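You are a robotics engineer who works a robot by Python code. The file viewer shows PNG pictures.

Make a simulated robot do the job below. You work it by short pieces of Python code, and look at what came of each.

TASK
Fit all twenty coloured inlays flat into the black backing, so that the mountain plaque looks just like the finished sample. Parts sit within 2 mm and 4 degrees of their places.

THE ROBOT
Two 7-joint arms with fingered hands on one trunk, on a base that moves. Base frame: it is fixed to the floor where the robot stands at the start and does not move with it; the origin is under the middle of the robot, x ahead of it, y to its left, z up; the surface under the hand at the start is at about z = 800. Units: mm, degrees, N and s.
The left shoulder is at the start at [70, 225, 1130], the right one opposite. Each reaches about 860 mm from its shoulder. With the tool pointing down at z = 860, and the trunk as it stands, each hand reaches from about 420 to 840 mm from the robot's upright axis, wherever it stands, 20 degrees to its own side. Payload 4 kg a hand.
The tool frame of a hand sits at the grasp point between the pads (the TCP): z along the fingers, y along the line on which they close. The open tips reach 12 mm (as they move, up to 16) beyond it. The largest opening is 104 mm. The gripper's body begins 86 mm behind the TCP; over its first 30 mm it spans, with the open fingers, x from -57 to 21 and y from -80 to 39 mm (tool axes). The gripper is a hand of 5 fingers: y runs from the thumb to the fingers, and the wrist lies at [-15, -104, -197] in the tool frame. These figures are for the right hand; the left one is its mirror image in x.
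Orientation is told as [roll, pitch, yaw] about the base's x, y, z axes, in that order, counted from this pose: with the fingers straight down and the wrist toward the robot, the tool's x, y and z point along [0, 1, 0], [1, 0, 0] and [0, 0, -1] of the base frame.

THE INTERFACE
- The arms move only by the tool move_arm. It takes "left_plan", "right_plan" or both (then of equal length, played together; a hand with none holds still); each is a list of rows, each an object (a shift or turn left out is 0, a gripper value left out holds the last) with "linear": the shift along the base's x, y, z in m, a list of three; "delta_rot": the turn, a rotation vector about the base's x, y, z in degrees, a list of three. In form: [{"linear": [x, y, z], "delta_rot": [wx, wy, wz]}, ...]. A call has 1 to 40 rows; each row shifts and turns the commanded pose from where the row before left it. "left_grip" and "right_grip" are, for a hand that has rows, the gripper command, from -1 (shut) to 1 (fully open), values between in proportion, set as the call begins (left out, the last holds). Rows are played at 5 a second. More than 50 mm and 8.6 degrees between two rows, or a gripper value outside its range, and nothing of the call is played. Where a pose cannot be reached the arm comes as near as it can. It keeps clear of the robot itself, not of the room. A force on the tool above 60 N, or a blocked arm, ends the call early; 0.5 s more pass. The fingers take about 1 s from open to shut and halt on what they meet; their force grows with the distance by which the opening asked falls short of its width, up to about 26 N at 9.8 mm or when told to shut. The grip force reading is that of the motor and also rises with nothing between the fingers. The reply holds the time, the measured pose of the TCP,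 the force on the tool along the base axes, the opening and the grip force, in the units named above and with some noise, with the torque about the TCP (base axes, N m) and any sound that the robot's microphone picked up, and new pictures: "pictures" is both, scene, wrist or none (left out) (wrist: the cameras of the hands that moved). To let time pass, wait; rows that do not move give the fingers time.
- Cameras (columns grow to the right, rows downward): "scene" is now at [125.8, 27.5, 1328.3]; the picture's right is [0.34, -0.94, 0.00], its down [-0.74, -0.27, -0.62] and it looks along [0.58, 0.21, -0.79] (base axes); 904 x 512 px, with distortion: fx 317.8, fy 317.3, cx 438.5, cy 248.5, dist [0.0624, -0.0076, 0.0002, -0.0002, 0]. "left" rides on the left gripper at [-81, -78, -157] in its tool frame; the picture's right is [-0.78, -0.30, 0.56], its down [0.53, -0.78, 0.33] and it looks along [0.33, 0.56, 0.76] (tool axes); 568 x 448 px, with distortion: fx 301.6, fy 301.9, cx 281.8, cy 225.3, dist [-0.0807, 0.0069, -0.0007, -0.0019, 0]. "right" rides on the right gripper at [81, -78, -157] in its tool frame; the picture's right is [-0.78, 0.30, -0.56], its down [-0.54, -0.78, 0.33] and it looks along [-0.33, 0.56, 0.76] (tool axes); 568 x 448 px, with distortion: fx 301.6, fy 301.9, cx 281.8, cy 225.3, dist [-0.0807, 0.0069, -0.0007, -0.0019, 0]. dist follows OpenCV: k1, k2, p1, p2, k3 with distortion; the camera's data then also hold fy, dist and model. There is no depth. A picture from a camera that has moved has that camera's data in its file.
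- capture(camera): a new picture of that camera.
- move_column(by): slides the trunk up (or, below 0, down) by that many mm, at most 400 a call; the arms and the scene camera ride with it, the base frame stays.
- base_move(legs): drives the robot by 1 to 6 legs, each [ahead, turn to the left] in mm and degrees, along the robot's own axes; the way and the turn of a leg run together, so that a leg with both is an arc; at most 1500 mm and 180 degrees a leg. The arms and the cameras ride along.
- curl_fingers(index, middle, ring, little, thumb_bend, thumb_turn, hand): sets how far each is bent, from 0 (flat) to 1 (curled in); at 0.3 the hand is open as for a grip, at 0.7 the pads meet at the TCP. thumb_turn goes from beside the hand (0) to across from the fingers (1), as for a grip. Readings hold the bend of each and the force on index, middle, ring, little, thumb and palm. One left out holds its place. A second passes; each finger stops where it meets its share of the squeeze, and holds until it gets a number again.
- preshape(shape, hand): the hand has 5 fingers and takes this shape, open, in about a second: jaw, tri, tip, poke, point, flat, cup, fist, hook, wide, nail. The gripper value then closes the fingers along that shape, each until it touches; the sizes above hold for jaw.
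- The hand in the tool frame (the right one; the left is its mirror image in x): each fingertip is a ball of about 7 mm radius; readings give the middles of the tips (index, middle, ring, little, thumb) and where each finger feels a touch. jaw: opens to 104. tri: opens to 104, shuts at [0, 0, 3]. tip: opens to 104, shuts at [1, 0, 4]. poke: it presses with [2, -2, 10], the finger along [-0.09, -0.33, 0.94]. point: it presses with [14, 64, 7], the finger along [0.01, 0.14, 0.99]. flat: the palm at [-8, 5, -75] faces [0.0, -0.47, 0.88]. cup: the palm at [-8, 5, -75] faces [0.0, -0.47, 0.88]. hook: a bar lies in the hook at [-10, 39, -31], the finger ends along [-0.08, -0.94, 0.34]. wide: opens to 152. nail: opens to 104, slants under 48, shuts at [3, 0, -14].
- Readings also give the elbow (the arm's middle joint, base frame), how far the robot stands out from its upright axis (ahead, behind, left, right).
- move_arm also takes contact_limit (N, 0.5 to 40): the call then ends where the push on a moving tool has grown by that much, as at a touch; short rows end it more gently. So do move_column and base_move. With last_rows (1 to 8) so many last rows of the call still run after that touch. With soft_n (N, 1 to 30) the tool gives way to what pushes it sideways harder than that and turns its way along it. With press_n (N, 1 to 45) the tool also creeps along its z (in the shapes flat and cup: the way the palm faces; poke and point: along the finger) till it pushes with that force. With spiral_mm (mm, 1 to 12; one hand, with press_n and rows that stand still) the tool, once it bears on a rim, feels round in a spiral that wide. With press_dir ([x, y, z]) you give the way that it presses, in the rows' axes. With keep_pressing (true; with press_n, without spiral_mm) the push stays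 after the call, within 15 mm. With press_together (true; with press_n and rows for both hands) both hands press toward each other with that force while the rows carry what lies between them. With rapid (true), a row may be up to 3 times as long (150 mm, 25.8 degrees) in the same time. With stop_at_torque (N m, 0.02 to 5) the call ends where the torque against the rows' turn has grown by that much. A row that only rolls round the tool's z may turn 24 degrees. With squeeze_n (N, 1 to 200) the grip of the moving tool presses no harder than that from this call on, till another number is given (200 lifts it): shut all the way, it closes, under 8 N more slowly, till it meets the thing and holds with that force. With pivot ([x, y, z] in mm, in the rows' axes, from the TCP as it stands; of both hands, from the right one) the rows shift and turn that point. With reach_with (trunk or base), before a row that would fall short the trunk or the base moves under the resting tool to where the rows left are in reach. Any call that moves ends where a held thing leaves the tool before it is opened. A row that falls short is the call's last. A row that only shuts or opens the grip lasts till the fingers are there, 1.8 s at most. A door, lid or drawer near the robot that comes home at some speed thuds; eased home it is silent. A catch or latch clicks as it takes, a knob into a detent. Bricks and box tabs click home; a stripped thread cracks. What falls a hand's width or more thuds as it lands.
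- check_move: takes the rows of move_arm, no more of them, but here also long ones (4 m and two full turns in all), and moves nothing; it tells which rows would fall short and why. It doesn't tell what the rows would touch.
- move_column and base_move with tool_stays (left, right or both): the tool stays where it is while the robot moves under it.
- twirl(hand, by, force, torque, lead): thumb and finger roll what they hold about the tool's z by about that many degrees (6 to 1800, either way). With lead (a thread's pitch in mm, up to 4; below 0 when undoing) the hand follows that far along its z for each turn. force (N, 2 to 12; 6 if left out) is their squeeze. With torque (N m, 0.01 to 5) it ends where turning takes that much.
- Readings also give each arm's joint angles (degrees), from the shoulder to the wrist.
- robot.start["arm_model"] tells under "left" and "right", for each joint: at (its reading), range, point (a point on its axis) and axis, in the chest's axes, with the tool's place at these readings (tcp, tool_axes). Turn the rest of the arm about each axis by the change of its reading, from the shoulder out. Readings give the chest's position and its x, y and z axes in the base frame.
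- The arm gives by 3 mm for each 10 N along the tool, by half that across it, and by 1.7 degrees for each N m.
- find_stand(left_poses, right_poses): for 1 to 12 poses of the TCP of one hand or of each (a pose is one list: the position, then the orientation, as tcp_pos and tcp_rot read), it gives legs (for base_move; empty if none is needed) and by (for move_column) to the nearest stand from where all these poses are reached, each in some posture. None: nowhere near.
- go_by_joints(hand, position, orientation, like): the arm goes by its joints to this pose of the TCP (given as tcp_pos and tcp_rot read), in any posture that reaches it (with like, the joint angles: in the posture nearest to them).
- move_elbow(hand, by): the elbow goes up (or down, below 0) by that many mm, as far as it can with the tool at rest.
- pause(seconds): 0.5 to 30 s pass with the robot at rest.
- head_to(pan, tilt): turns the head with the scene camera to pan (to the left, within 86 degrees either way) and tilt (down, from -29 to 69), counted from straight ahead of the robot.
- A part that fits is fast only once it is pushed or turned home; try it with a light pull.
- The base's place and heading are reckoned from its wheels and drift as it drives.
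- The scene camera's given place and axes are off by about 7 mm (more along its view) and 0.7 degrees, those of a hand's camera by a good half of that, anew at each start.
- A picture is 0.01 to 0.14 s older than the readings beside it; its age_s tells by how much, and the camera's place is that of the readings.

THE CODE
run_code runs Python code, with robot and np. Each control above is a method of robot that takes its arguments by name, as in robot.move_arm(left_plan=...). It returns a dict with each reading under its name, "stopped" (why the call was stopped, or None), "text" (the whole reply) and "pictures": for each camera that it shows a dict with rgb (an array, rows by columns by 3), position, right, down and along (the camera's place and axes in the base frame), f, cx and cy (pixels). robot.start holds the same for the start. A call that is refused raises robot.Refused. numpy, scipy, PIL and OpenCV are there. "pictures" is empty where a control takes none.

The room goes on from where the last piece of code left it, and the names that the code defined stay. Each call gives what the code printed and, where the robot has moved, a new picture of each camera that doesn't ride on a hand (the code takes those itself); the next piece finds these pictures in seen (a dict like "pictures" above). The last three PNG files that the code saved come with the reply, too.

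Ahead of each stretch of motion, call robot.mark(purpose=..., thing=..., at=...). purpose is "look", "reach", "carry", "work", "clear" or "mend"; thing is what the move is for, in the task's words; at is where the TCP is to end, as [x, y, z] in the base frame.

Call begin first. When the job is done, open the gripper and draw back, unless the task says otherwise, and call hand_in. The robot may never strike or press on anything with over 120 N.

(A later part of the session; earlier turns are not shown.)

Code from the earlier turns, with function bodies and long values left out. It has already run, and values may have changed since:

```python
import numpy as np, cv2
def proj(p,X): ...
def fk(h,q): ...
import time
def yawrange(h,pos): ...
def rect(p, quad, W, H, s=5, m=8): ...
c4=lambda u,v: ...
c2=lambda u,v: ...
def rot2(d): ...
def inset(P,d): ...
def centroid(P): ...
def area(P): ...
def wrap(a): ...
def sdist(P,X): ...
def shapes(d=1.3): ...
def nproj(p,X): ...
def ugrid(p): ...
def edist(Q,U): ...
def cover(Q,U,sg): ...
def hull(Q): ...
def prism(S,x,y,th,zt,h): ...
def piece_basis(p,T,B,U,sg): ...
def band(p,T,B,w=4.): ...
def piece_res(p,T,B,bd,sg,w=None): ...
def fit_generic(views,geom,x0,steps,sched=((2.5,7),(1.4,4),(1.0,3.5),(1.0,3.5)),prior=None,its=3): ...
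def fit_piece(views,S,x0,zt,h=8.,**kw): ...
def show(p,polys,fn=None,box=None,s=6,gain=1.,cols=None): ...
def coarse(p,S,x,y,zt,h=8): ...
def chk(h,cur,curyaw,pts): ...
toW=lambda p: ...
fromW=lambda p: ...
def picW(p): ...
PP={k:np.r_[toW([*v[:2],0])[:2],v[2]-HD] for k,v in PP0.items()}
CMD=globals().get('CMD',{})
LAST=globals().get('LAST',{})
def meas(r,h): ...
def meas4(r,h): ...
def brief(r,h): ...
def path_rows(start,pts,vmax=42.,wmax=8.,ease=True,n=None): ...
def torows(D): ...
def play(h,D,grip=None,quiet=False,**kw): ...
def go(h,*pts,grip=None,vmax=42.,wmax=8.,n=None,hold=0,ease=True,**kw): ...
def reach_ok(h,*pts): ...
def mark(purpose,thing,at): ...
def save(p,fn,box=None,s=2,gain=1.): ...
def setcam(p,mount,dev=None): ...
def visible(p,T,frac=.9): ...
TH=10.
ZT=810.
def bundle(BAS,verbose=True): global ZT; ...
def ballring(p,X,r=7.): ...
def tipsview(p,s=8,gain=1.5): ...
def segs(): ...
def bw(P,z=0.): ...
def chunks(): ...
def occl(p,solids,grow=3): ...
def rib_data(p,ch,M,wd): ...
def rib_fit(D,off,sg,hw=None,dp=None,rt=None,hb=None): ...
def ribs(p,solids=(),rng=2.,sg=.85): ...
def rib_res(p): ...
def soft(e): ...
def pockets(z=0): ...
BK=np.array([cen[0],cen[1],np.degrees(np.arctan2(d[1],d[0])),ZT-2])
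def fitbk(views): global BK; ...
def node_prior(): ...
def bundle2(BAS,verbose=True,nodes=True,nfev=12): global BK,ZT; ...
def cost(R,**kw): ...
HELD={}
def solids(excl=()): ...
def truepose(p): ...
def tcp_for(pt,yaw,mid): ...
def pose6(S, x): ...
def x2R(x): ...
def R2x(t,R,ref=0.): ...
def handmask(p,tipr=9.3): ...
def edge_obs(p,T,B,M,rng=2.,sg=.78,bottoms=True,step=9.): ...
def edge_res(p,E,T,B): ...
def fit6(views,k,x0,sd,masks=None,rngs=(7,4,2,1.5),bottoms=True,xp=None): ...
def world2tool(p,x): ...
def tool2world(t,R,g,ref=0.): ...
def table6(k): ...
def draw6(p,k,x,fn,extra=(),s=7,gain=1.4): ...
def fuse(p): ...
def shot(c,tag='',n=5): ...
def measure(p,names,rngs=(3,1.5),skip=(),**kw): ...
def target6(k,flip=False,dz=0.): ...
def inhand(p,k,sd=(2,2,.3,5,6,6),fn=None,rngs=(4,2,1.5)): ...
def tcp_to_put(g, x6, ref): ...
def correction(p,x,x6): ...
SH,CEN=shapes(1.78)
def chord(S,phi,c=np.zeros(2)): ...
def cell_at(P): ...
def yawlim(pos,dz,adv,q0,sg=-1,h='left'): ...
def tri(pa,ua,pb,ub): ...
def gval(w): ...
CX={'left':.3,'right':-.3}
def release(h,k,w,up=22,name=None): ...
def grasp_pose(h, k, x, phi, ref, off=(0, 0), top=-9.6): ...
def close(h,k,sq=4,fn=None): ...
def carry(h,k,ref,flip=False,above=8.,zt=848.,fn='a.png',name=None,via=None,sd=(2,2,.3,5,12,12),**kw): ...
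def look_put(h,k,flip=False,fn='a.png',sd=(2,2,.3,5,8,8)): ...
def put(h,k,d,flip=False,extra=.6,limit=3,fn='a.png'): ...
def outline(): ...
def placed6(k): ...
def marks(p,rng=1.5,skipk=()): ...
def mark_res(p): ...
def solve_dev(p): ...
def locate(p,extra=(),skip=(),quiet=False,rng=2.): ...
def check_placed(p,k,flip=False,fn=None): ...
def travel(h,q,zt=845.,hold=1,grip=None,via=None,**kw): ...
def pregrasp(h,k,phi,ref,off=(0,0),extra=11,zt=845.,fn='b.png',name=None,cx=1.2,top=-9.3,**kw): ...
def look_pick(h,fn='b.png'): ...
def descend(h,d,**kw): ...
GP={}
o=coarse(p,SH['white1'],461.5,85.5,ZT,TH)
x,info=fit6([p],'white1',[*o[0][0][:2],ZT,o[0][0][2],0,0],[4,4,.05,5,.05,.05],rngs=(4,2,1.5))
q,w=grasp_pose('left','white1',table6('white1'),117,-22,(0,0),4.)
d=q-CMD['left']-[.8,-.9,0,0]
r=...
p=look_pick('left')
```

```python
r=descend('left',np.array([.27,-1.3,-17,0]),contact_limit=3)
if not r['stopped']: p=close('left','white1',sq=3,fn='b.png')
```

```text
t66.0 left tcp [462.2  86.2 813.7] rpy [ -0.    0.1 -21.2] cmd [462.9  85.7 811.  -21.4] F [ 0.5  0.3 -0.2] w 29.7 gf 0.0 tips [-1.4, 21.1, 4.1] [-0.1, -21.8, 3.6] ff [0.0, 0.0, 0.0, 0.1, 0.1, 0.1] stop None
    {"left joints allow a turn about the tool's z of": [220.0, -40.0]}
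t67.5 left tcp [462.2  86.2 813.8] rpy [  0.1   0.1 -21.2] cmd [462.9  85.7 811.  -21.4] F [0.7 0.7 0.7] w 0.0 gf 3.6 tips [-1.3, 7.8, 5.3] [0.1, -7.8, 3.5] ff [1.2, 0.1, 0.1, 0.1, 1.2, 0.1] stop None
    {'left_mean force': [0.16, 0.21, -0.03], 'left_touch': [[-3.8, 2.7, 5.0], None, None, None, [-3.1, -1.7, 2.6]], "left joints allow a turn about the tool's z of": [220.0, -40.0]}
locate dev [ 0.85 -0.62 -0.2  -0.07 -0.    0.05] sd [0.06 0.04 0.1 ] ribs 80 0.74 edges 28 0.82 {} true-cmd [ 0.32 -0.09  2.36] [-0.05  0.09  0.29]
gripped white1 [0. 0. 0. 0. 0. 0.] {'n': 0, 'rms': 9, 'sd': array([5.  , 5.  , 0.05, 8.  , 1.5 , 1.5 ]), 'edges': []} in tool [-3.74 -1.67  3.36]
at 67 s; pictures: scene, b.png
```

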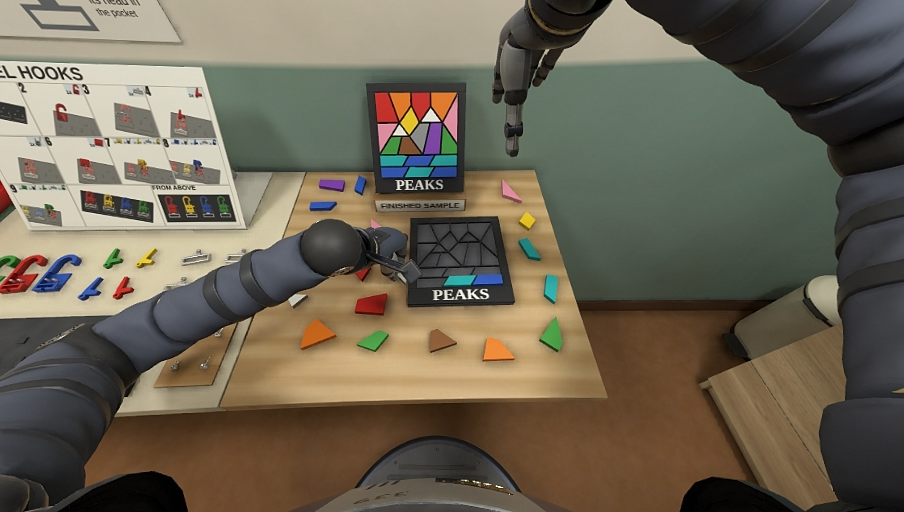

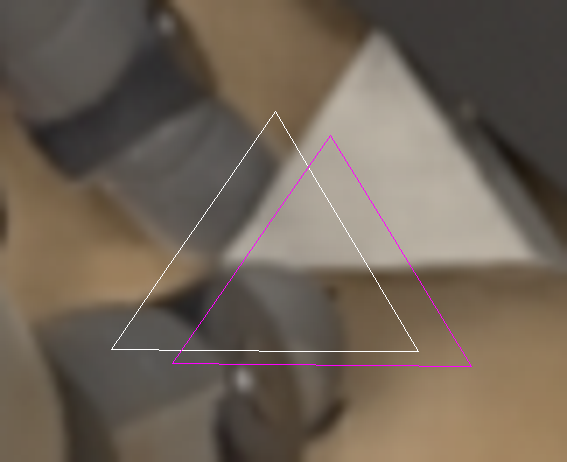

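```python
HELD.pop('left',None)
mark('mend','small white inlay',CMD['left']+[-6,-10,14,0])
r=play('left',[[0,0,0,0],[0,0,0,0],[0,0,6,0],[0,0,8,0]],grip=gval(12))
p=shot('left','w1 again'); PP['white1']=np.array([455.5,72,223]); locate(p,skip=('white1',))
x,info=fit6([p],'white1',table6('white1'),[4,4,.05,5,.05,.05],rngs=(7,4,2,1.5),bottoms=False); print(x,info); PP['white1']=x[[0,1,3]]
print(pose6(SH['white1'],x)[0],outline()[0])
draw6(p,'white1',x,'a.png')
```

```text
t69.5 left tcp [463.9  85.6 828.1] rpy [  0.    0.  -21.2] cmd [462.9  85.7 825.  -21.4] F [ 0.2 -0.2  0.1] w 11.8 gf 0.0 tips [0.0, 13.1, 4.0] [-0.3, -15.2, 3.6] ff [0.1, 0.0, 0.0, 0.0, 0.1, 0.0] stop None
    {"left joints allow a turn about the tool's z of": [220.0, -40.0]}
locate dev [-0.23 -0.69 -0.14 -0.07 -0.03 -0.  ] sd [0.06 0.04 0.11] ribs 79 0.72 edges 38 1.06 {} true-cmd [ 0.7  -0.79  2.55] [-0.11  0.    0.26]
[457.21426589  70.56957758 810.01135396 223.66662778   0.00043144  -0.00107063] {'n': 9, 'rms': 0.36, 'sd': array([0.07, 0.08, 0.05, 0.45, 0.05, 0.05]), 'edges': [0, 1, 2]}
[[466.80244873  60.41181921 810.01145664]
 [463.54600065  86.32084463 810.01159088]
 [441.29434829  64.97606889 810.01101436]] [[ 394.39147971   57.36040478  814.30926962]
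 [ 402.76045426 -138.51539852  814.30926962]
 [ 616.09528078 -129.40047108  814.30926962]
 [ 607.72630623   66.47533222  814.30926962]]
at 69 s; pictures: scene, a.png
```

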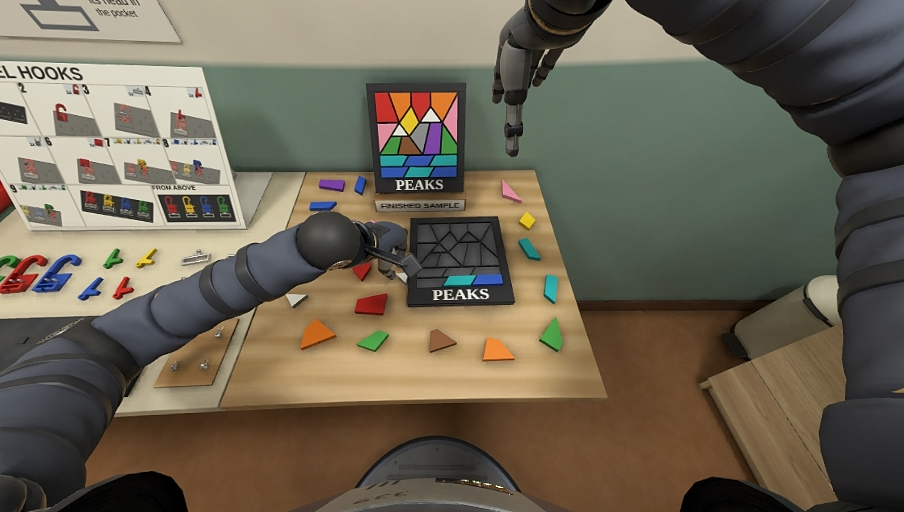

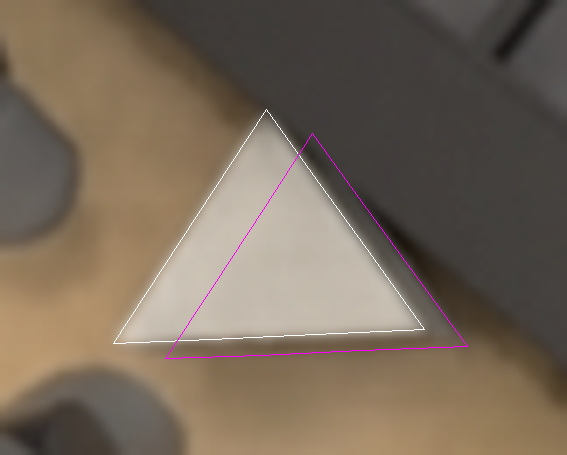

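```python
t_,R_=truepose(p); xy=tcp_for(PP['white1'][:2]+[0,1.0],-21.2,[0,13.3]); d=np.r_[xy-t_[:2],0,0]; print(d)
mark('mend','small white inlay',np.r_[xy+[0,26],821])
r=play('left',[d*.5,d*.4+[0,0,-1.5,0],d*.1+[0,0,-2,0],[0,0,-1,0]],quiet=True)
r=play('left',[[0,0,0,0]]*4,press_n=2.5)
r=play('left',[[0,1.5,0,0],[0,3,0,0],[0,3.5,0,0]],press_n=2.5)
p=shot('left','drag'); locate(p,skip=('white1',)); draw6(p,'white1',table6('white1'),'a.png')
```

```text
[-18.83340956  -8.56135125   0.           0.        ]
t71.3 left tcp [446.6  76.1 823.6] rpy [  0.    0.  -21.2] cmd [444.1  77.2 823.6 -21.4] F [ 0.2 -0.2  2.4] w 12.0 gf 0.1 tips [0.0, 13.1, 4.0] [-0.3, -15.2, 3.6] ff [2.7, 0.0, 0.0, 0.1, 0.0, 0.0] stop None
    {'left_mean force': [0.2, -0.26, 2.8], 'left_touch': [[-3.7, 15.8, 11.4], None, None, None, None], "left joints allow a turn about the tool's z of": [230.0, -40.0]}
t72.3 left tcp [445.8  83.2 822.6] rpy [  0.    0.  -21.2] cmd [444.1  85.2 822.6 -21.4] F [-0.1 -0.7  2.2] w 12.3 gf 0.0 tips [-0.4, 13.7, 4.2] [-0.3, -15.2, 3.6] ff [2.7, 0.0, 0.1, 0.0, 0.0, 0.0] stop None
    {'left_touch': [[-2.4, 14.8, 11.3], None, None, None, None], "left joints allow a turn about the tool's z of": [230.0, -40.0]}
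locate dev [-0.74  0.42 -0.22 -0.02 -0.03  0.09] sd [0.07 0.04 0.11] ribs 75 0.63 edges 35 0.87 {} true-cmd [ 1.   -1.69 -0.17] [-0.08 -0.03  0.28]
at 72 s; pictures: scene, a.png
```

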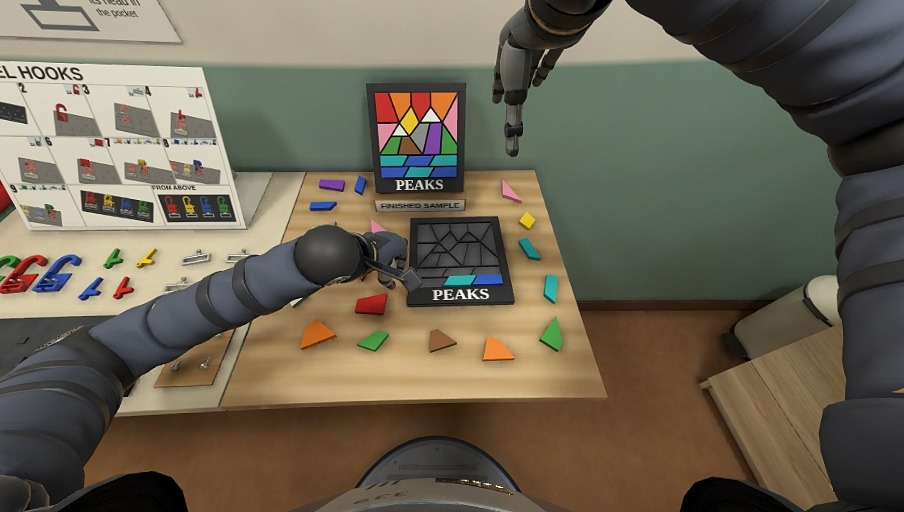

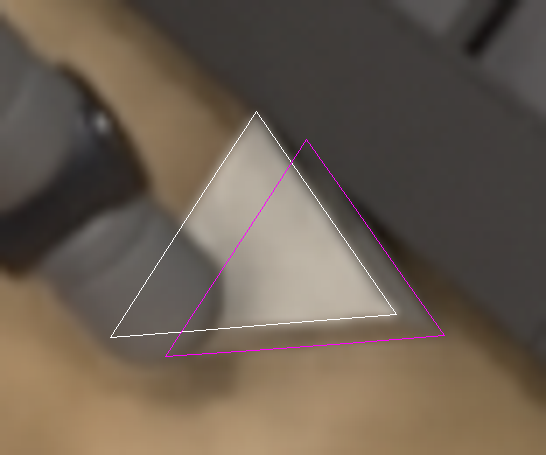

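```python
xy=tcp_for(PP['white1'][:2]+[0,.5],-21.2,[-14,64])-[1,-1.2]; print(xy)
mark('mend','small white inlay',np.r_[xy,820])
s=CMD['left']
r=go('left',s+[-4,0,12,0],[*xy,838,s[3]],quiet=True)
r=robot.preshape(shape='point',hand='left'); LAST['r']=r; brief(r,'left'); print(r['left_fingertips'])
p=shot('left','point'); locate(p,skip=('white1',)); t_,R_=truepose(p); X=t_+p['tips']@R_.T; print(X)
draw6(p,'white1',table6('white1'),'a.png',extra=[ballring(p,X[0])]); save(p,'b.png')
```

```text
[401.60828659 108.46608328]
t75.0 left tcp [403.4 105.8 837.8] rpy [  0.1   0.1 -21.2] cmd [401.6 108.5 838.  -21.4] F [ 0.3  0.3 -0.5] w 0.0 gf 0.1 tips [-13.6, 63.2, 0.3] [-18.0, 32.7, -25.7] ff [0.0, 0.0, 0.0, 0.1, 0.1, 0.0] stop None
[[-13.6, 63.2, 0.3], [9.8, -8.4, -52.0], [24.8, -10.0, -58.7], [36.6, -9.7, -60.2], [-18.0, 32.7, -25.7]]
locate dev [-0.28  0.22 -0.01 -0.08 -0.    0.06] sd [0.09 0.06 0.13] ribs 77 0.58 edges 26 0.43 {'green1': 0.07, 'brown': 0.75} true-cmd [ 1.66 -2.07 -0.36] [-0.07  0.06  0.29]
[[457.32912593  70.95170362 837.29771317]
 [399.03123617 118.6101068  889.63739845]
 [402.94931658 133.18575622 896.3193959 ]
 [407.48041776 144.08740455 897.8037091 ]
 [427.32684797  77.85234023 863.33335282]]
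at 75 s; pictures: scene, a.png, b.png
```

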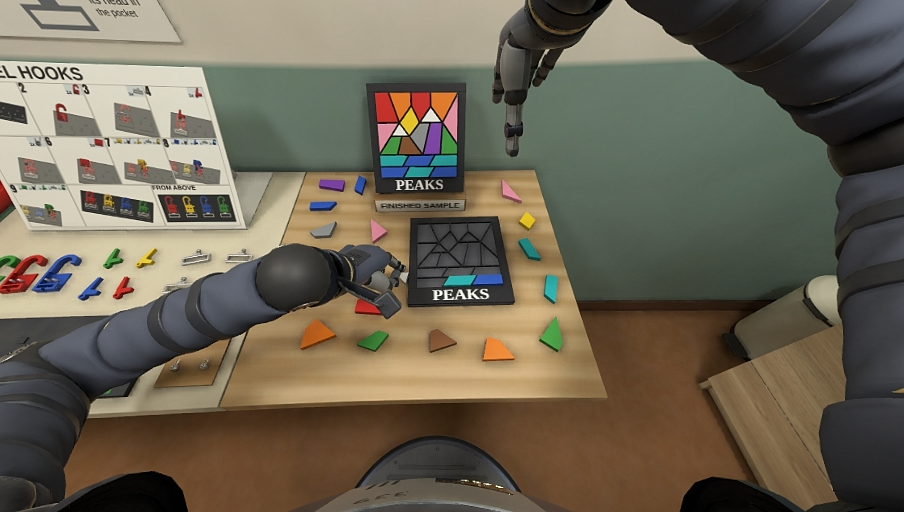

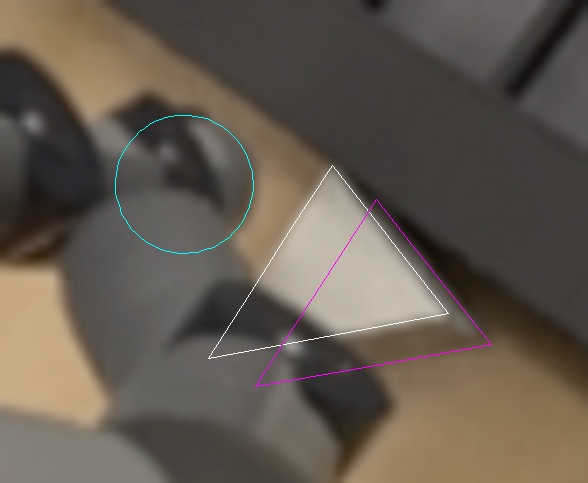

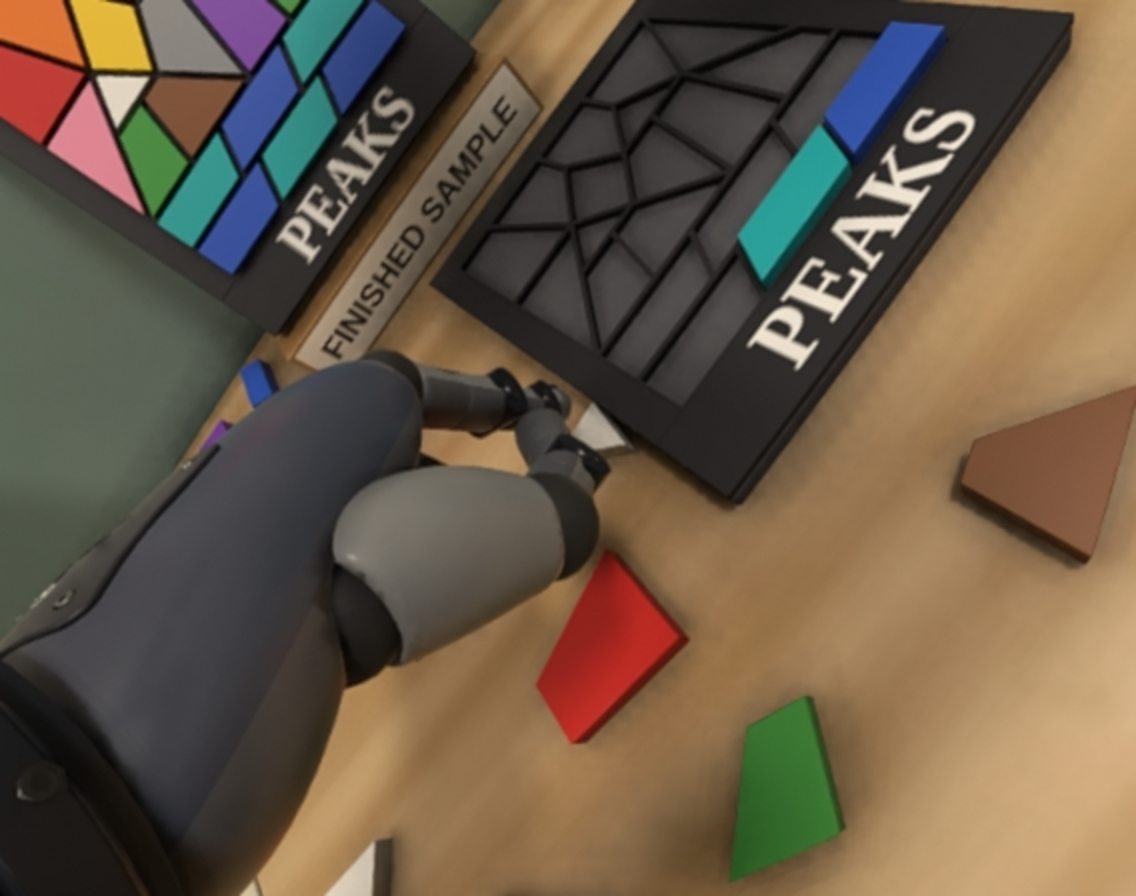

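```python
r=play('left',[[0,0,-8,0],[0,0,-7,0],[0,0,-3.5,0]],quiet=True)
r=play('left',[[0,0,0,0]]*4+[[0,1.5,0,0],[0,3,0,0],[0,3,0,0]],press_n=2.5)
p=shot('left','drag'); locate(p,skip=('white1',)); t_,R_=truepose(p); X=t_+p['tips']@R_.T; print(X[0]); draw6(p,'white1',table6('white1'),'a.png',extra=[ballring(p,X[0])])
```

```text
t78.0 left tcp [404.1 113.5 815. ] rpy [ -0.1  -0.2 -21.4] cmd [401.6 116.  815.  -21.4] F [ 0.3 -0.5  2.7] w 0.0 gf 0.0 tips [-14.1, 64.1, -0.3] [-18.1, 29.8, -27.3] ff [2.4, 0.0, 0.0, 0.1, 0.1, 0.0] stop None
    {'left_touch': [[-13.8, 64.2, 5.1], None, None, None, None], "left joints allow a turn about the tool's z of": [240.0, -40.0]}
locate dev [-0.08  0.51 -0.02 -0.01 -0.    0.08] sd [0.1  0.06 0.14] ribs 60 0.59 edges 19 0.82 {'green1': 0.16} true-cmd [ 2.29 -1.59 -0.23] [-0.19 -0.23  0.12]
[458.51310793  77.98437198 815.37331986]
at 78 s; pictures: scene, a.png
```

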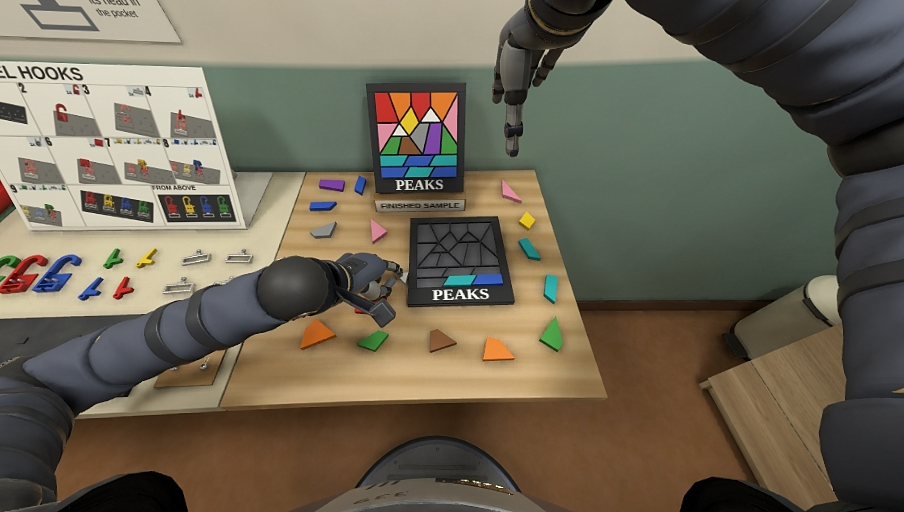

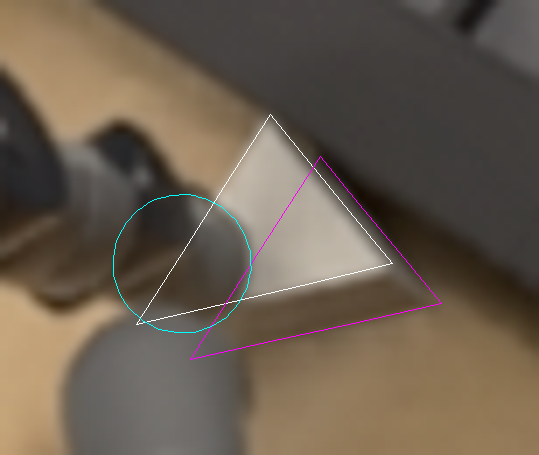

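```python
x,info=fit6([p],'white1',table6('white1'),[4,4,.05,5,.05,.05],rngs=(4,2,1.5),bottoms=False); print(x,info)
from scipy.optimize import minimize
def closest(P,c):
    Q=np.roll(P,-1,0); E=Q-P; t=np.clip(((c-P)*E).sum(1)/(E*E).sum(1),0,1); C=P+E*t[:,None]; d=np.linalg.norm(C-c,axis=1); i=d.argmin(); return C[i],d[i],i
def pushsim(S,x,path,walls=(),mu=.27,r=6.8,step=.25):
    x=np.array(x,float); rho=np.mean([np.linalg.norm(q) for q in np.concatenate([S*f for f in(1,)])])*.75; out=[]
    pts=np.concatenate([np.linspace(a,b,int(np.linalg.norm(np.subtract(b,a))/step)+2)[1:] for a,b in zip(path,path[1:])]); prev=np.array(path[0],float)
    for c in pts:
        v=c-prev; prev=c
        for it in range(6):
            P=S@rot2(x[2]).T+x[:2]; C,d,i=closest(P,c); cons=[]
            if d<r: cons.append((C,(C-c)/d,r-d,v if it==0 else 0*v))
            for w0,wn in walls:
                g=(P-w0)@wn; j=g.argmin()
                if g[j]<0: cons.append((P[j],np.array(wn),-g[j],0*v))
            if not cons: break
            for C,n,pen,vv in cons:
                q=C-x[:2]; J=np.array([[1,0,-q[1]/rho],[0,1,q[0]/rho]]); t=np.array([-n[1],n[0]]); K=J@J.T
                f=np.linalg.solve(K,n*pen+t*(vv@t)*min(1,pen/max(vv@n,1e-6)))
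                if abs(f@t)>mu*max(f@n,0): dirn=n+mu*np.sign(f@t)*t; f=dirn*pen/(n@K@dirn)
                dx=J.T@f; x+=[dx[0],dx[1],np.degrees(dx[2]/rho)]
        out.append(np.r_[c,x])
    return np.array(out)
wall=(np.array([394.4,57.4]),rot2(2.45)@[0,1.]); wy=lambda xx:57.4+(xx-394.4)*.0428
for mu in(.15,.27,.4):
  for gap in(7.5,9):
    o=pushsim(SH['white1'],[457.2,71.2,223.5],[(478,wy(478)+gap),(410,wy(410)+gap)],[wall],mu)
    print(mu,gap,[np.round(v[[0,2,3,4]]).astype(int).tolist() for v in o[40::40]])
```

```text
[457.03161756  71.27662369 810.01079014 224.08921143  -0.00000172  -0.00001288] {'n': 3, 'rms': 0.02, 'sd': array([0.33, 0.17, 0.05, 1.61, 0.05, 0.05]), 'edges': [1, 2]}
0.15 7.5 [[468, 453, 72, 218], [458, 443, 73, 207], [448, 434, 74, 196], [438, 426, 76, 186], [428, 420, 80, 173], [418, 416, 83, 160]]
0.15 9 [[468, 453, 71, 220], [458, 443, 72, 213], [448, 433, 73, 205], [438, 424, 74, 197], [428, 415, 76, 189], [418, 408, 79, 178]]
0.27 7.5 [[468, 453, 72, 218], [458, 443, 73, 207], [448, 434, 74, 195], [438, 426, 76, 183], [428, 419, 79, 172], [418, 415, 82, 159]]
0.27 9 [[468, 453, 71, 220], [458, 443, 72, 213], [448, 433, 73, 205], [438, 424, 74, 196], [428, 415, 75, 188], [418, 407, 78, 178]]
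0.4 7.5 [[468, 453, 72, 218], [458, 443, 73, 207], [448, 434, 74, 195], [438, 426, 75, 182], [428, 418, 78, 171], [418, 413, 81, 159]]
0.4 9 [[468, 453, 71, 220], [458, 443, 72, 213], [448, 433, 73, 205], [438, 424, 74, 196], [428, 414, 75, 187], [418, 406, 76, 178]]
at 78 s; pictures: none, as the robot has not moved
```

```python
def ballhit(P,xl,sg,r=6.6):
    # ball at lateral place xl coming from side sg along y; returns centre y, contact, normal (out of the piece)
    best=None; n=len(P)
    for i in range(n):
        A,B=P[i],P[(i+1)%n]; e=(B-A)/np.linalg.norm(B-A); nn=np.array([e[1],-e[0]])
        if nn[1]*sg>1e-3 and abs(e[0])>1e-6:
            t=(xl-A[0]-r*nn[0])/e[0]
            if 0<=t<=np.linalg.norm(B-A):
                C=A+e*t; y=C[1]+r*nn[1]
                if best is None or y*sg>best[0]*sg: best=(y,C,nn)
        dx=xl-A[0]
        if abs(dx)<r:
            dy=sg*np.sqrt(r*r-dx*dx); y=A[1]+dy
            if best is None or y*sg>best[0]*sg+1e-9: best=(y,A,np.array([dx,dy])/r)
    return best
def mureq(S,phi,off,xs=(-8.5,8.5,0),share=(.4,.5,.6)):
    P=S@rot2(90-phi).T   # pinch line along +y, fingers on the +y side
    H=[ballhit(P,off+xs[0],1),ballhit(P,off+xs[1],1),ballhit(P,off+xs[2],-1)]
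    if any(h is None for h in H): return 9,None
    best=9
    for a_ in share:
        fy=np.array([-a_,a_-1,1.]); C=np.array([h[1] for h in H]); Nn=-np.array([h[2] for h in H])
        f0=np.linspace(-1,1,201)[:,None]
        A=np.array([[1,1],[-C[1,1],-C[2,1]]]); rhs=np.c_[-f0,-(C[:,0]*fy).sum()+C[0,1]*f0]
        fx=np.c_[f0,np.linalg.solve(A,rhs.T).T]
        fn=fx*Nn[:,0]+fy*Nn[:,1]; ft=np.abs(fx*Nn[:,1]-fy*Nn[:,0]); best=min(best,(ft/np.maximum(fn,1e-6)).max(1).min())
    return best,H
def under(k,phi,off,H,xs=(-8.5,8.5,0),grow=2.5):
    out=[]
    for h,xl,sg in zip(H,xs,(1,1,-1)):
        s=set()
        for g in(0,grow):
            c=CEN[k]+rot2(phi-90)@[off+xl,h[0]+sg*g]
            for j in SH:
                if j!=k:
                    Pj=SH[j]+CEN[j]
                    if sdist(Pj,c)<0 or closest(Pj,c)[1]<6.5: s.add(j)
        out.append(sorted(s))
    return out
TG={}
t=time.time()
for k in['white1','white2','pink1','pink2','green2','orange2','grey','orange1','green1','red1']:
    phis=np.arange(0,360,4); offs=np.arange(-12,12.1,1.); M=np.array([[mureq(SH[k],ph,o)[0] for o in offs] for ph in phis])
    Mr=np.maximum(M,np.maximum(np.roll(M,1,1),np.roll(M,-1,1))); Mr[:,[0,-1]]=9; sc=Mr+.006*np.abs(offs)
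    TG[k]=(phis,offs,M); print(k,'turn',round(float(wrap(BK[2]-PP[k][2])))); used=[]
    for idx in np.argsort(sc.ravel())[:400]:
        i,j=np.unravel_index(idx,sc.shape)
        if Mr[i,j]>.2 or any(abs(wrap(phis[i]-u))<24 for u in used): continue
        used.append(phis[i]); m,H=mureq(SH[k],phis[i],offs[j])
        print(f"   phi {phis[i]} off {offs[j]:.0f} mu {m:.2f}/{Mr[i,j]:.2f} balls y {H[0][0]:.0f} {H[1][0]:.0f} {H[2][0]:.0f} pick {wrap(PP[k][2]+phis[i]):.0f} place {wrap(BK[2]+phis[i]):.0f}",under(k,phis[i],offs[j],H))
print(time.time()-t)
```

```text
Traceback (most recent call last):
  File "code50", line 43, in <module>
    phis=np.arange(0,360,4); offs=np.arange(-12,12.1,1.); M=np.array([[mureq(SH[k],ph,o)[0] for o in offs] for ph in phis])
                                                                       ~~~~~^^^^^^^^^^^^
  File "code50", line 25, in mureq
    fx=np.c_[f0,np.linalg.solve(A,rhs.T).T]
                ~~~~~~~~~~~~~~~^^^^^^^^^
numpy.linalg.LinAlgError: Singular matrix
at 78 s; pictures: none, as the robot has not moved
```

```python
_mr=mureq
def mureq(S,phi,off,xs=(-8.5,8.5,0),share=(.4,.5,.6)):
    try: return _mr(S,phi,off,xs,share)
    except np.linalg.LinAlgError: return 9,None
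t=time.time()
for k in['white1','white2','pink1','pink2','green2','orange2','grey','orange1','green1','red1']:
    phis=np.arange(2,360,4); offs=np.arange(-12,12.1,1.); M=np.array([[mureq(SH[k],ph,o)[0] for o in offs] for ph in phis])
    Mr=np.maximum(M,np.maximum(np.roll(M,1,1),np.roll(M,-1,1))); Mr[:,[0,-1]]=9; sc=Mr+.006*np.abs(offs)
    TG[k]=(phis,offs,M); print(k,'turn',round(float(wrap(BK[2]-PP[k][2])))); used=[]
    for idx in np.argsort(sc.ravel())[:400]:
        i,j=np.unravel_index(idx,sc.shape)
        if Mr[i,j]>.2 or any(abs(wrap(phis[i]-u))<24 for u in used): continue
        used.append(phis[i]); m,H=mureq(SH[k],phis[i],offs[j])
        print(f"   phi {phis[i]} off {offs[j]:.0f} mu {m:.2f}/{Mr[i,j]:.2f} balls y {H[0][0]:.0f} {H[1][0]:.0f} {H[2][0]:.0f} pick {wrap(PP[k][2]+phis[i]):.0f} place {wrap(BK[2]+phis[i]):.0f}",under(k,phis[i],offs[j],H))
print(time.time()-t)
```

```text
n1']]
   phi 274 off -1 mu 0.07/0.13 balls y 14 13 -21 pick 138 place -174 [['brown'], ['green1'], ['orange1', 'pink1', 'red1', 'yellow']]
   phi 338 off 3 mu 0.09/0.12 balls y 19 8 -16 pick -158 place -110 [['grey', 'yellow'], ['brown', 'green1'], ['pink1']]
   phi 206 off -1 mu 0.08/0.14 balls y 12 18 -15 pick 70 place 118 [['green1'], ['pink1'], ['yellow']]
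   phi 146 off 3 mu 0.05/0.14 balls y 15 14 -23 pick 10 place 58 [['pink1'], ['pink1', 'red1'], ['brown', 'grey', 'yellow']]
   phi 34 off -3 mu 0.04/0.14 balls y 14 15 -23 pick -102 place -54 [['orange1', 'yellow'], ['yellow'], ['green1', 'pink1']]
   phi 246 off 6 mu 0.04/0.13 balls y 14 18 -19 pick 110 place 158 [['green1'], ['green1', 'pink1'], ['orange1', 'red1', 'yellow']]
   phi 170 off -4 mu 0.08/0.19 balls y 20 14 -23 pick 34 place 82 [['green1', 'pink1'], ['pink1'], ['brown', 'grey', 'yellow']]
   phi 10 off 4 mu 0.09/0.20 balls y 14 20 -23 pick -126 place -78 [['yellow'], ['brown', 'grey', 'yellow'], ['green1', 'pink1']]
white2 turn -176
   phi 334 off 1 mu 0.06/0.06 balls y 23 14 -17 pick 62 place -114 [['orange2', 'pink2'], ['purple'], ['red2']]
   phi 90 off 0 mu 0.01/0.08 balls y 17 16 -15 pick 178 place 2 [['red2'], ['orange2'], ['grey', 'purple']]
   phi 206 off -1 mu 0.09/0.09 balls y 14 23 -17 pick -66 place 118 [['grey'], ['red2', 'yellow'], ['orange2']]
   phi 274 off -1 mu 0.06/0.13 balls y 16 14 -23 pick 2 place -174 [['purple'], ['grey', 'purple'], ['orange2', 'red2']]
   phi 298 off -8 mu 0.03/0.13 balls y 22 17 -21 pick 26 place -150 [['green2', 'orange2', 'pink2', 'purple'], ['purple'], ['orange2', 'red2']]
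   phi 170 off -5 mu 0.06/0.15 balls y 24 17 -27 pick -102 place 82 [['grey', 'red2', 'yellow'], ['red2'], ['green2', 'orange2', 'pink2', 'purple']]
   phi 10 off 5 mu 0.06/0.15 balls y 17 24 -27 pick 98 place -78 [['orange2'], ['green2', 'orange2', 'pink2', 'purple'], ['grey', 'red2', 'yellow']]
   phi 34 off -4 mu 0.04/0.15 balls y 16 17 -27 pick 122 place -54 [['orange2'], ['orange2'], ['grey', 'red2', 'yellow']]
   phi 146 off 4 mu 0.04/0.16 balls y 17 16 -27 pick -126 place 58 [['red2'], ['red2'], ['green2', 'orange2', 'pink2', 'purple']]
   phi 242 off 8 mu 0.05/0.14 balls y 17 22 -21 pick -30 place 154 [['grey', 'purple'], ['grey', 'red2', 'yellow'], ['orange2', 'red2']]
pink1 turn 135
   phi 138 off 1 mu 0.03/0.03 balls y 21 27 -18 pick -85 place 50 [[], ['red1'], ['green1']]
   phi 262 off 5 mu 0.04/0.06 balls y 30 43 -25 pick 39 place 174 [['green1'], ['teal1'], ['red1']]
   phi 6 off -11 mu 0.04/0.08 balls y 34 26 -19 pick 143 place -82 [['orange1', 'red1', 'white1', 'yellow'], ['white1'], []]
   phi 314 off -3 mu 0.15/0.18 balls y 16 19 -29 pick 91 place -134 [['green1', 'white1'], ['green1'], ['red1']]
   phi 58 off 8 mu 0.03/0.16 balls y 29 36 -45 pick -165 place -30 [['red1'], ['orange1', 'red1', 'white1', 'yellow'], ['green1', 'teal1']]
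   phi 230 off -10 mu 0.06/0.20 balls y 41 33 -38 pick 7 place 142 [['green1', 'teal1'], [], ['orange1', 'red1', 'white1', 'yellow']]
pink2 turn -23
   phi 182 off -1 mu 0.03/0.04 balls y 22 20 -16 pick 118 place 94 [['green2', 'purple'], ['orange2', 'white2'], []]
   phi 354 off 5 mu 0.07/0.16 balls y 16 18 -25 pick -70 place -94 [[], [], ['orange2', 'purple', 'white2']]
green2 turn 38
   phi 222 off -1 mu 0.05/0.05 balls y 29 21 -19 pick 96 place 134 [['teal3'], ['purple'], ['pink2']]
   phi 98 off -2 mu 0.04/0.06 balls y 41 29 -26 pick -28 place 10 [['orange2', 'purple', 'white2'], ['pink2'], ['teal3']]
   phi 178 off -4 mu 0.04/0.05 balls y 20 20 -25 pick 52 place 90 [['purple'], ['purple'], []]
   phi 350 off 9 mu 0.06/0.10 balls y 26 28 -19 pick -136 place -98 [[], ['teal3'], ['purple']]
   phi 122 off 6 mu 0.03/0.15 balls y 30 41 -33 pick -4 place 34 [['purple'], ['orange2', 'pink2', 'purple', 'white2'], ['teal3']]
   phi 42 off 5 mu 0.08/0.16 balls y 20 18 -31 pick -84 place -46 [['pink2'], ['pink2'], ['purple', 'teal3']]
   phi 274 off 8 mu 0.05/0.16 balls y 26 25 -43 pick 148 place -174 [['teal3'], ['teal3'], ['orange2', 'pink2', 'purple', 'white2']]
   phi 302 off -10 mu 0.10/0.19 balls y 18 32 -43 pick 176 place -146 [[], ['teal3'], ['orange2', 'pink2', 'purple', 'white2']]
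orange2 turn 38
   phi 270 off 0 mu 0.02/0.06 balls y 31 32 -25 pick 144 place -178 [['pink2'], ['purple', 'white2'], []]
   phi 34 off -1 mu 0.05/0.05 balls y 30 37 -27 pick -92 place -54 [[], ['pink2'], ['red2', 'white2']]
   phi 150 off 0 mu 0.05/0.08 balls y 27 33 -23 pick 24 place 62 [['red2'], ['red2'], ['pink2']]
   phi 90 off 0 mu 0.01/0.15 balls y 25 25 -39 pick -36 place 2 [[], [], ['green2', 'pink2', 'purple', 'white2']]
   phi 6 off -10 mu 0.08/0.11 balls y 37 30 -27 pick -120 place -82 [[], ['pink2'], ['red2']]
   phi 334 off -7 mu 0.05/0.14 balls y 24 23 -34 pick -152 place -114 [['pink2'], ['pink2'], ['red2']]
   phi 218 off -4 mu 0.03/0.17 balls y 27 27 -41 pick 92 place 130 [['white2'], ['red2', 'white2'], []]
   phi 298 off 10 mu 0.05/0.18 balls y 28 34 -33 pick 172 place -150 [['pink2'], ['green2', 'pink2', 'purple', 'white2'], ['red2']]
grey turn -134
   phi 42 off -2 mu 0.04/0.04 balls y 33 23 -24 pick 88 place -46 [['white2'], ['purple'], ['brown']]
   phi 166 off 0 mu 0.03/0.08 balls y 26 20 -18 pick -148 place 78 [['brown', 'white1', 'yellow'], ['yellow'], ['purple']]
   phi 270 off -1 mu 0.14/0.14 balls y 36 30 -30 pick -44 place -178 [['blueM', 'purple'], ['brown'], ['red2', 'white2', 'yellow']]
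   phi 354 off 3 mu 0.13/0.17 balls y 19 17 -27 pick 40 place -94 [['purple'], ['purple'], ['brown', 'white1', 'yellow']]
   phi 82 off 8 mu 0.06/0.15 balls y 30 32 -39 pick 128 place -6 [['red2', 'white2'], ['purple', 'white2'], ['blueM', 'brown', 'purple']]
   phi 222 off 5 mu 0.08/0.18 balls y 24 23 -36 pick -92 place 134 [['brown'], ['brown', 'white1'], ['purple', 'white2']]
orange1 turn -73
   phi 262 off -3 mu 0.02/0.04 balls y 26 36 -25 pick -113 place 174 [['yellow'], ['pink1', 'red1', 'white1'], []]
   phi 142 off 1 mu 0.04/0.07 balls y 27 28 -23 pick 127 place 54 [['red1'], [], ['red2', 'yellow']]
   phi 22 off -4 mu 0.03/0.07 balls y 30 25 -21 pick 7 place -66 [['red2'], ['red2'], ['red1']]
   phi 178 off 11 mu 0.01/0.08 balls y 24 28 -25 pick 163 place 90 [['red1'], ['red1'], ['red2']]
   phi 318 off 1 mu 0.03/0.15 balls y 23 24 -35 pick -57 place -130 [['red2', 'yellow'], ['yellow'], ['red1']]
   phi 94 off -7 mu 0.04/0.14 balls y 26 25 -38 pick 79 place 6 [[], [], ['pink1', 'red1', 'white1', 'yellow']]
   phi 202 off 10 mu 0.06/0.15 balls y 21 20 -31 pick -173 place 114 [['red1'], ['red1'], ['red2']]
green1 turn 20
   phi 266 off 0 mu 0.05/0.05 balls y 21 22 -25 pick 158 place 178 [['teal1'], ['teal1'], ['pink1', 'white1']]
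   phi 322 off 0 mu 0.02/0.09 balls y 18 23 -18 pick -146 place -126 [['brown'], ['brown', 'teal1'], ['pink1']]
   phi 86 off 8 mu 0.06/0.06 balls y 25 26 -21 pick -22 place -2 [['pink1', 'white1'], ['white1'], ['teal1']]
   phi 42 off -5 mu 0.04/0.13 balls y 22 31 -35 pick -66 place -46 [['pink1', 'white1'], ['brown', 'white1'], ['teal1']]
   phi 222 off 1 mu 0.05/0.16 balls y 24 34 -33 pick 114 place 134 [['teal1'], ['pink1', 'teal1'], ['brown', 'white1']]
   phi 138 off -5 mu 0.06/0.16 balls y 16 18 -24 pick 30 place 50 [['pink1'], ['pink1'], ['brown', 'teal1']]
   phi 294 off -7 mu 0.10/0.20 balls y 12 23 -23 pick -174 place -154 [['brown'], ['teal1'], ['pink1', 'white1']]
red1 turn -84
   phi 270 off 0 mu 0.00/0.00 balls y 30 30 -35 pick -94 place -178 [['pink1'], ['pink1'], []]
   phi 90 off -2 mu 0.00/0.00 balls y 35 35 -30 pick 86 place 2 [[], [], ['pink1']]
   phi 198 off -11 mu 0.05/0.10 balls y 30 26 -23 pick -166 place 110 [['pink1'], [], ['orange1']]
   phi 10 off 0 mu 0.18/0.18 balls y 22 24 -24 pick 6 place -78 [['orange1'], ['orange1'], []]
   phi 62 off -4 mu 0.04/0.17 balls y 33 27 -35 pick 58 place -26 [[], ['orange1'], ['pink1']]
   phi 134 off 2 mu 0.06/0.18 balls y 27 38 -41 pick 130 place 46 [[], [], ['orange1', 'pink1', 'white1', 'yellow']]
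18.348360061645508
at 78 s; pictures: none, as the robot has not moved
```

```python
OBS=[outline()[0][:,:2]]+[pose6(SH[k],table6(k))[0][:,:2] for k in('red1','red2','green1','brown','pink1')]
def clear_pt(c): return min((closest(P,c)[1] if sdist(P,c)>0 else -1) for P in OBS)
def grasp_room(k,x,phi,off,op=5):
    m,H=mureq(SH[k],phi,off); ys=[max(H[0][0],H[1][0])+op]*2+[H[2][0]-op]
    return min(clear_pt(x[:2]+rot2(x[2]+phi-90)@[off+xl,y])-7.5 for xl,y in zip((-8.5,8.5,0),ys))
def pushsim2(S,x,path,mu=.27,r=6.8,step=.5):
    x=np.array(x,float); rho=np.linalg.norm(S,axis=1).mean()*.55; prev=np.array(path[0],float); mc=99
    pts=np.concatenate([np.linspace(a,b,int(np.linalg.norm(np.subtract(b,a))/step)+2)[1:] for a,b in zip(path,path[1:])])
    for n_,c in enumerate(pts):
        v=c-prev; prev=c
        for it in range(4):
            P=S@rot2(x[2]).T+x[:2]; C,d,i=closest(P,c); cons=[]
            if d<r-1e-3: cons.append((C,(C-c)/d,r-d,v if it==0 else 0*v))
            g=(P-wall[0])@wall[1]; g[P[:,0]<394]=9; j=g.argmin()
            if g[j]<-1e-3: cons.append((P[j],wall[1],-g[j],0*v))
            if not cons: break
            for C,n,pen,vv in cons:
                q=C-x[:2]; J=np.array([[1,0,-q[1]/rho],[0,1,q[0]/rho]]); t=np.array([-n[1],n[0]]); K=J@J.T
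                f=np.linalg.solve(K,n*pen+t*(vv@t)*min(1,pen/max(vv@n,1e-6)))
                if abs(f@t)>mu*max(f@n,0): dirn=n+mu*np.sign(f@t)*t; f=dirn*pen/(n@K@dirn)
                dx=J.T@f; x+=[dx[0],dx[1],np.degrees(dx[2]/rho)]
        if n_%8==0: mc=min(mc,min(sdist(OBS[1],P).min(),sdist(OBS[3],P).min()))
    return x,mc
x0=[457.1,71.2,224]; res=[]; t=time.time()
for xa in(460,450,440,430):
  for ang in(180,170,160,150,135,120):
    for L in(10,20,30,45,65):
        A=np.array([xa,wy(xa)+8.]); path=np.array([[478,wy(478)+8],A,A+rot2(ang)@[L,0]]); outs=[]
        for mu,dy in((.2,-.5),(.3,.8)):
            x,mc=pushsim2(SH['white1'],x0,path+[0,dy],mu); outs.append((min(mc,max(grasp_room('white1',x,90,0),grasp_room('white1',x,338,3))),np.round(x),round(grasp_room('white1',x,90,0)),round(grasp_room('white1',x,338,3)),round(grasp_room('white1',x,206,-1))))
        res.append((min(o[0] for o in outs),xa,ang,L,outs))
for o in sorted(res,key=lambda o:-o[0])[:10]: print(round(o[0],1),o[1:4],[q[1:] for q in o[4]])
print(time.time()-t)
```

```text
1.1 (460, 160, 10) [(array([437.,  77., 199.]), -8, 1, -3), (array([436.,  76., 210.]), -8, 2, -6)]
-0.2 (460, 150, 10) [(array([437.,  77., 205.]), -8, 3, -4), (array([436.,  76., 215.]), -8, 0, -7)]
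-0.4 (460, 150, 20) [(array([428.,  81., 209.]), -6, 3, -1), (array([428.,  79., 222.]), -7, 0, -6)]
-0.6 (460, 170, 10) [(array([437.,  76., 193.]), -8, -1, -2), (array([436.,  75., 203.]), -8, 4, -5)]
-1.2 (450, 120, 20) [(array([425.,  82., 214.]), -7, 4, -1), (array([426.,  79., 226.]), -7, -1, -6)]
-1.6 (450, 120, 10) [(array([430.,  80., 199.]), -7, -2, 1), (array([430.,  78., 211.]), -8, 3, -4)]
-1.8 (430, 180, 30) [(array([425.,  84., 139.]), -2, -8, 2), (array([414.,  85., 137.]), -1, -8, 0)]
-1.8 (430, 180, 20) [(array([425.,  84., 139.]), -2, -8, 2), (array([415.,  84., 140.]), -1, -8, 2)]
-1.8 (430, 180, 45) [(array([425.,  84., 139.]), -2, -8, 2), (array([414.,  85., 137.]), -1, -8, 0)]
-1.8 (430, 180, 65) [(array([425.,  84., 139.]), -2, -8, 2), (array([414.,  85., 137.]), -1, -8, 0)]
19.816474199295044
at 78 s; pictures: none, as the robot has not moved
```

```python
PP['white1']=np.array([457.1,71.2,224.])
mark('mend','small white inlay',CMD['left']+[21,-9,-6,0])
r=play('left',[[0,0,5,0],[10,-4,2,0],[10,-5,-1,0],[1,0,-5,0],[0,0,-4,0],[0,0,-3,0],[0,0,0,0]],contact_limit=2.5)
p=shot('left','behind'); locate(p,skip=('white1',)); t_,R_=truepose(p); X=t_+p['tips']@R_.T; print(X[0],wy(X[0][0])); draw6(p,'white1',table6('white1'),'a.png',extra=[ballring(p,X[0])])
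```

```text
t80.3 left tcp [425.3 106.7 807.9] rpy [ -0.1  -0.2 -21.4] cmd [422.6 107.  809.  -21.4] F [-0.4  0.8 -0.1] w 0.0 gf 0.0 tips [-14.2, 63.4, -0.1] [-18.1, 29.8, -27.3] ff [0.1, 0.1, 0.0, 0.0, 0.1, 0.0] stop None
    {"left joints allow a turn about the tool's z of": [230.0, -40.0]}
locate dev [ 0.01 -0.09  0.52 -0.03 -0.02  0.05] sd [0.11 0.06 0.14] ribs 61 0.67 edges 19 0.62 {} true-cmd [ 3.09 -0.4  -0.51] [-0.18 -0.2   0.11]
[479.62408552  70.32496293 808.85638363] 61.04759086037331
at 80 s; pictures: scene, a.png
```

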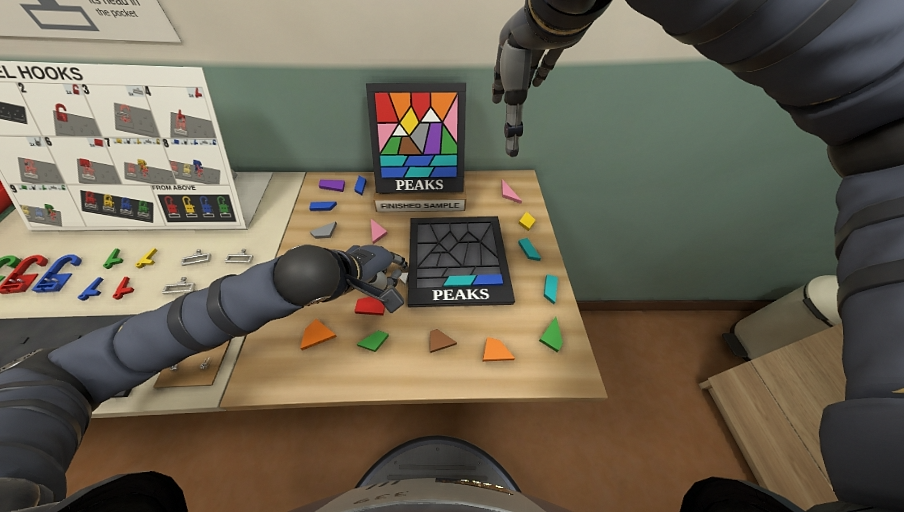

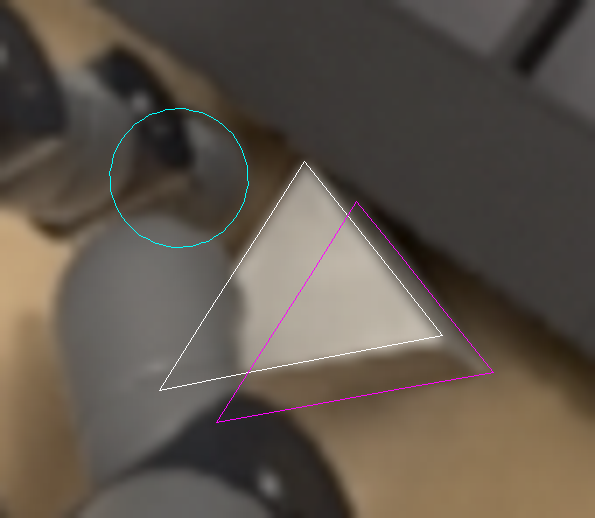

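```python
mark('mend','small white inlay',CMD['left']+[-32,2,0,0])
r=play('left',[[-3,-1.5,0,0],[-5,-.5,0,0],[-5,-.3,0,0],[-5,-.2,0,0],[-4,0,0,0]])
p=shot('left','pushed'); locate(p,skip=('white1',)); t_,R_=truepose(p); X=t_+p['tips']@R_.T; print(X[0],wy(X[0][0]))
xs,_=pushsim2(SH['white1'],PP['white1'],np.array([[479.6,70.3],[474,X[0][1]+.6],X[0][:2]])); print(xs)
x,info=fit6([p],'white1',[xs[0],xs[1],ZT,xs[2],0,0],[4,4,.05,8,.05,.05],rngs=(7,4,2,1.5),bottoms=False); print(x,info)
draw6(p,'white1',x,'a.png',extra=[ballring(p,X[0])])
```

```text
t81.6 left tcp [403.1 104.5 806.5] rpy [ -0.1  -0.2 -21.2] cmd [400.6 104.5 809.  -21.4] F [-0.2 -0.1 -0.2] w 0.0 gf 0.1 tips [-14.2, 63.4, -0.1] [-18.1, 29.8, -27.3] ff [0.2, 0.0, 0.0, 0.1, 0.1, 0.0] stop None
    {"left joints allow a turn about the tool's z of": [240.0, -40.0]}
locate dev [-0.43 -0.52  0.58 -0.05 -0.04  0.02] sd [0.13 0.07 0.15] ribs 57 0.62 edges 19 1.01 {} true-cmd [ 2.11 -0.49 -1.92] [-0.17 -0.28  0.18]
[456.67948333  67.80239197 807.53622657] 60.06556188662479
[442.87816815  74.04309807 198.76233305]
[442.87816815  74.04309807 810.01081477 198.76233305   0.           0.        ] {'n': 0, 'rms': 9, 'sd': array([4.  , 4.  , 0.05, 8.  , 0.05, 0.05]), 'edges': []}
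at 82 s; pictures: scene, a.png
```

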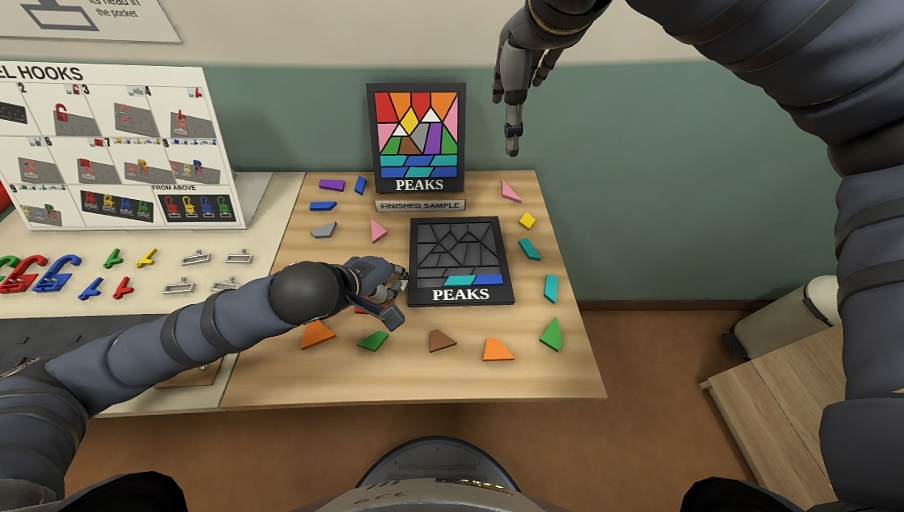

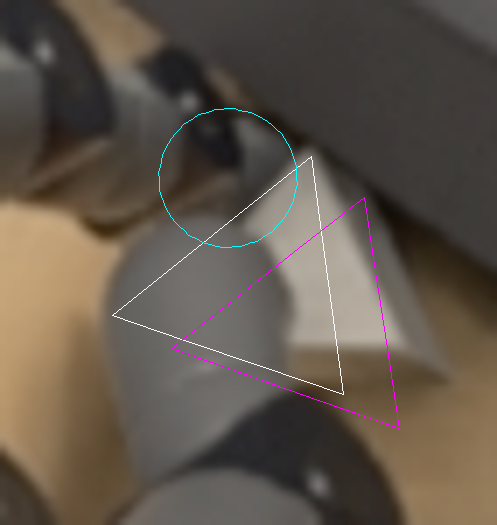

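```python
M=p['mask'].copy(); M[:]=True; uv=proj(p,X[4]); Mm=np.ones(M.shape,np.uint8); cv2.circle(Mm,tuple(np.round(uv).astype(int)),17,0,-1); cv2.circle(Mm,tuple(np.round(proj(p,X[0])).astype(int)),11,0,-1)
x,info=fit6([p],'white1',[442.5,71.5,ZT,215,0,0],[4,4,.05,8,.05,.05],rngs=(7,4,2,1.5),bottoms=False,masks=[Mm>0]); print(x,info)
draw6(p,'white1',x,'a.png',extra=[ballring(p,X[0])])
```

```text
[440.69088258  71.50082252 810.0106003  213.72860334   0.00001127  -0.00002828] {'n': 3, 'rms': 0.01, 'sd': array([0.19, 0.1 , 0.05, 0.81, 0.05, 0.05]), 'edges': [1, 2]}
at 82 s; pictures: a.png
```

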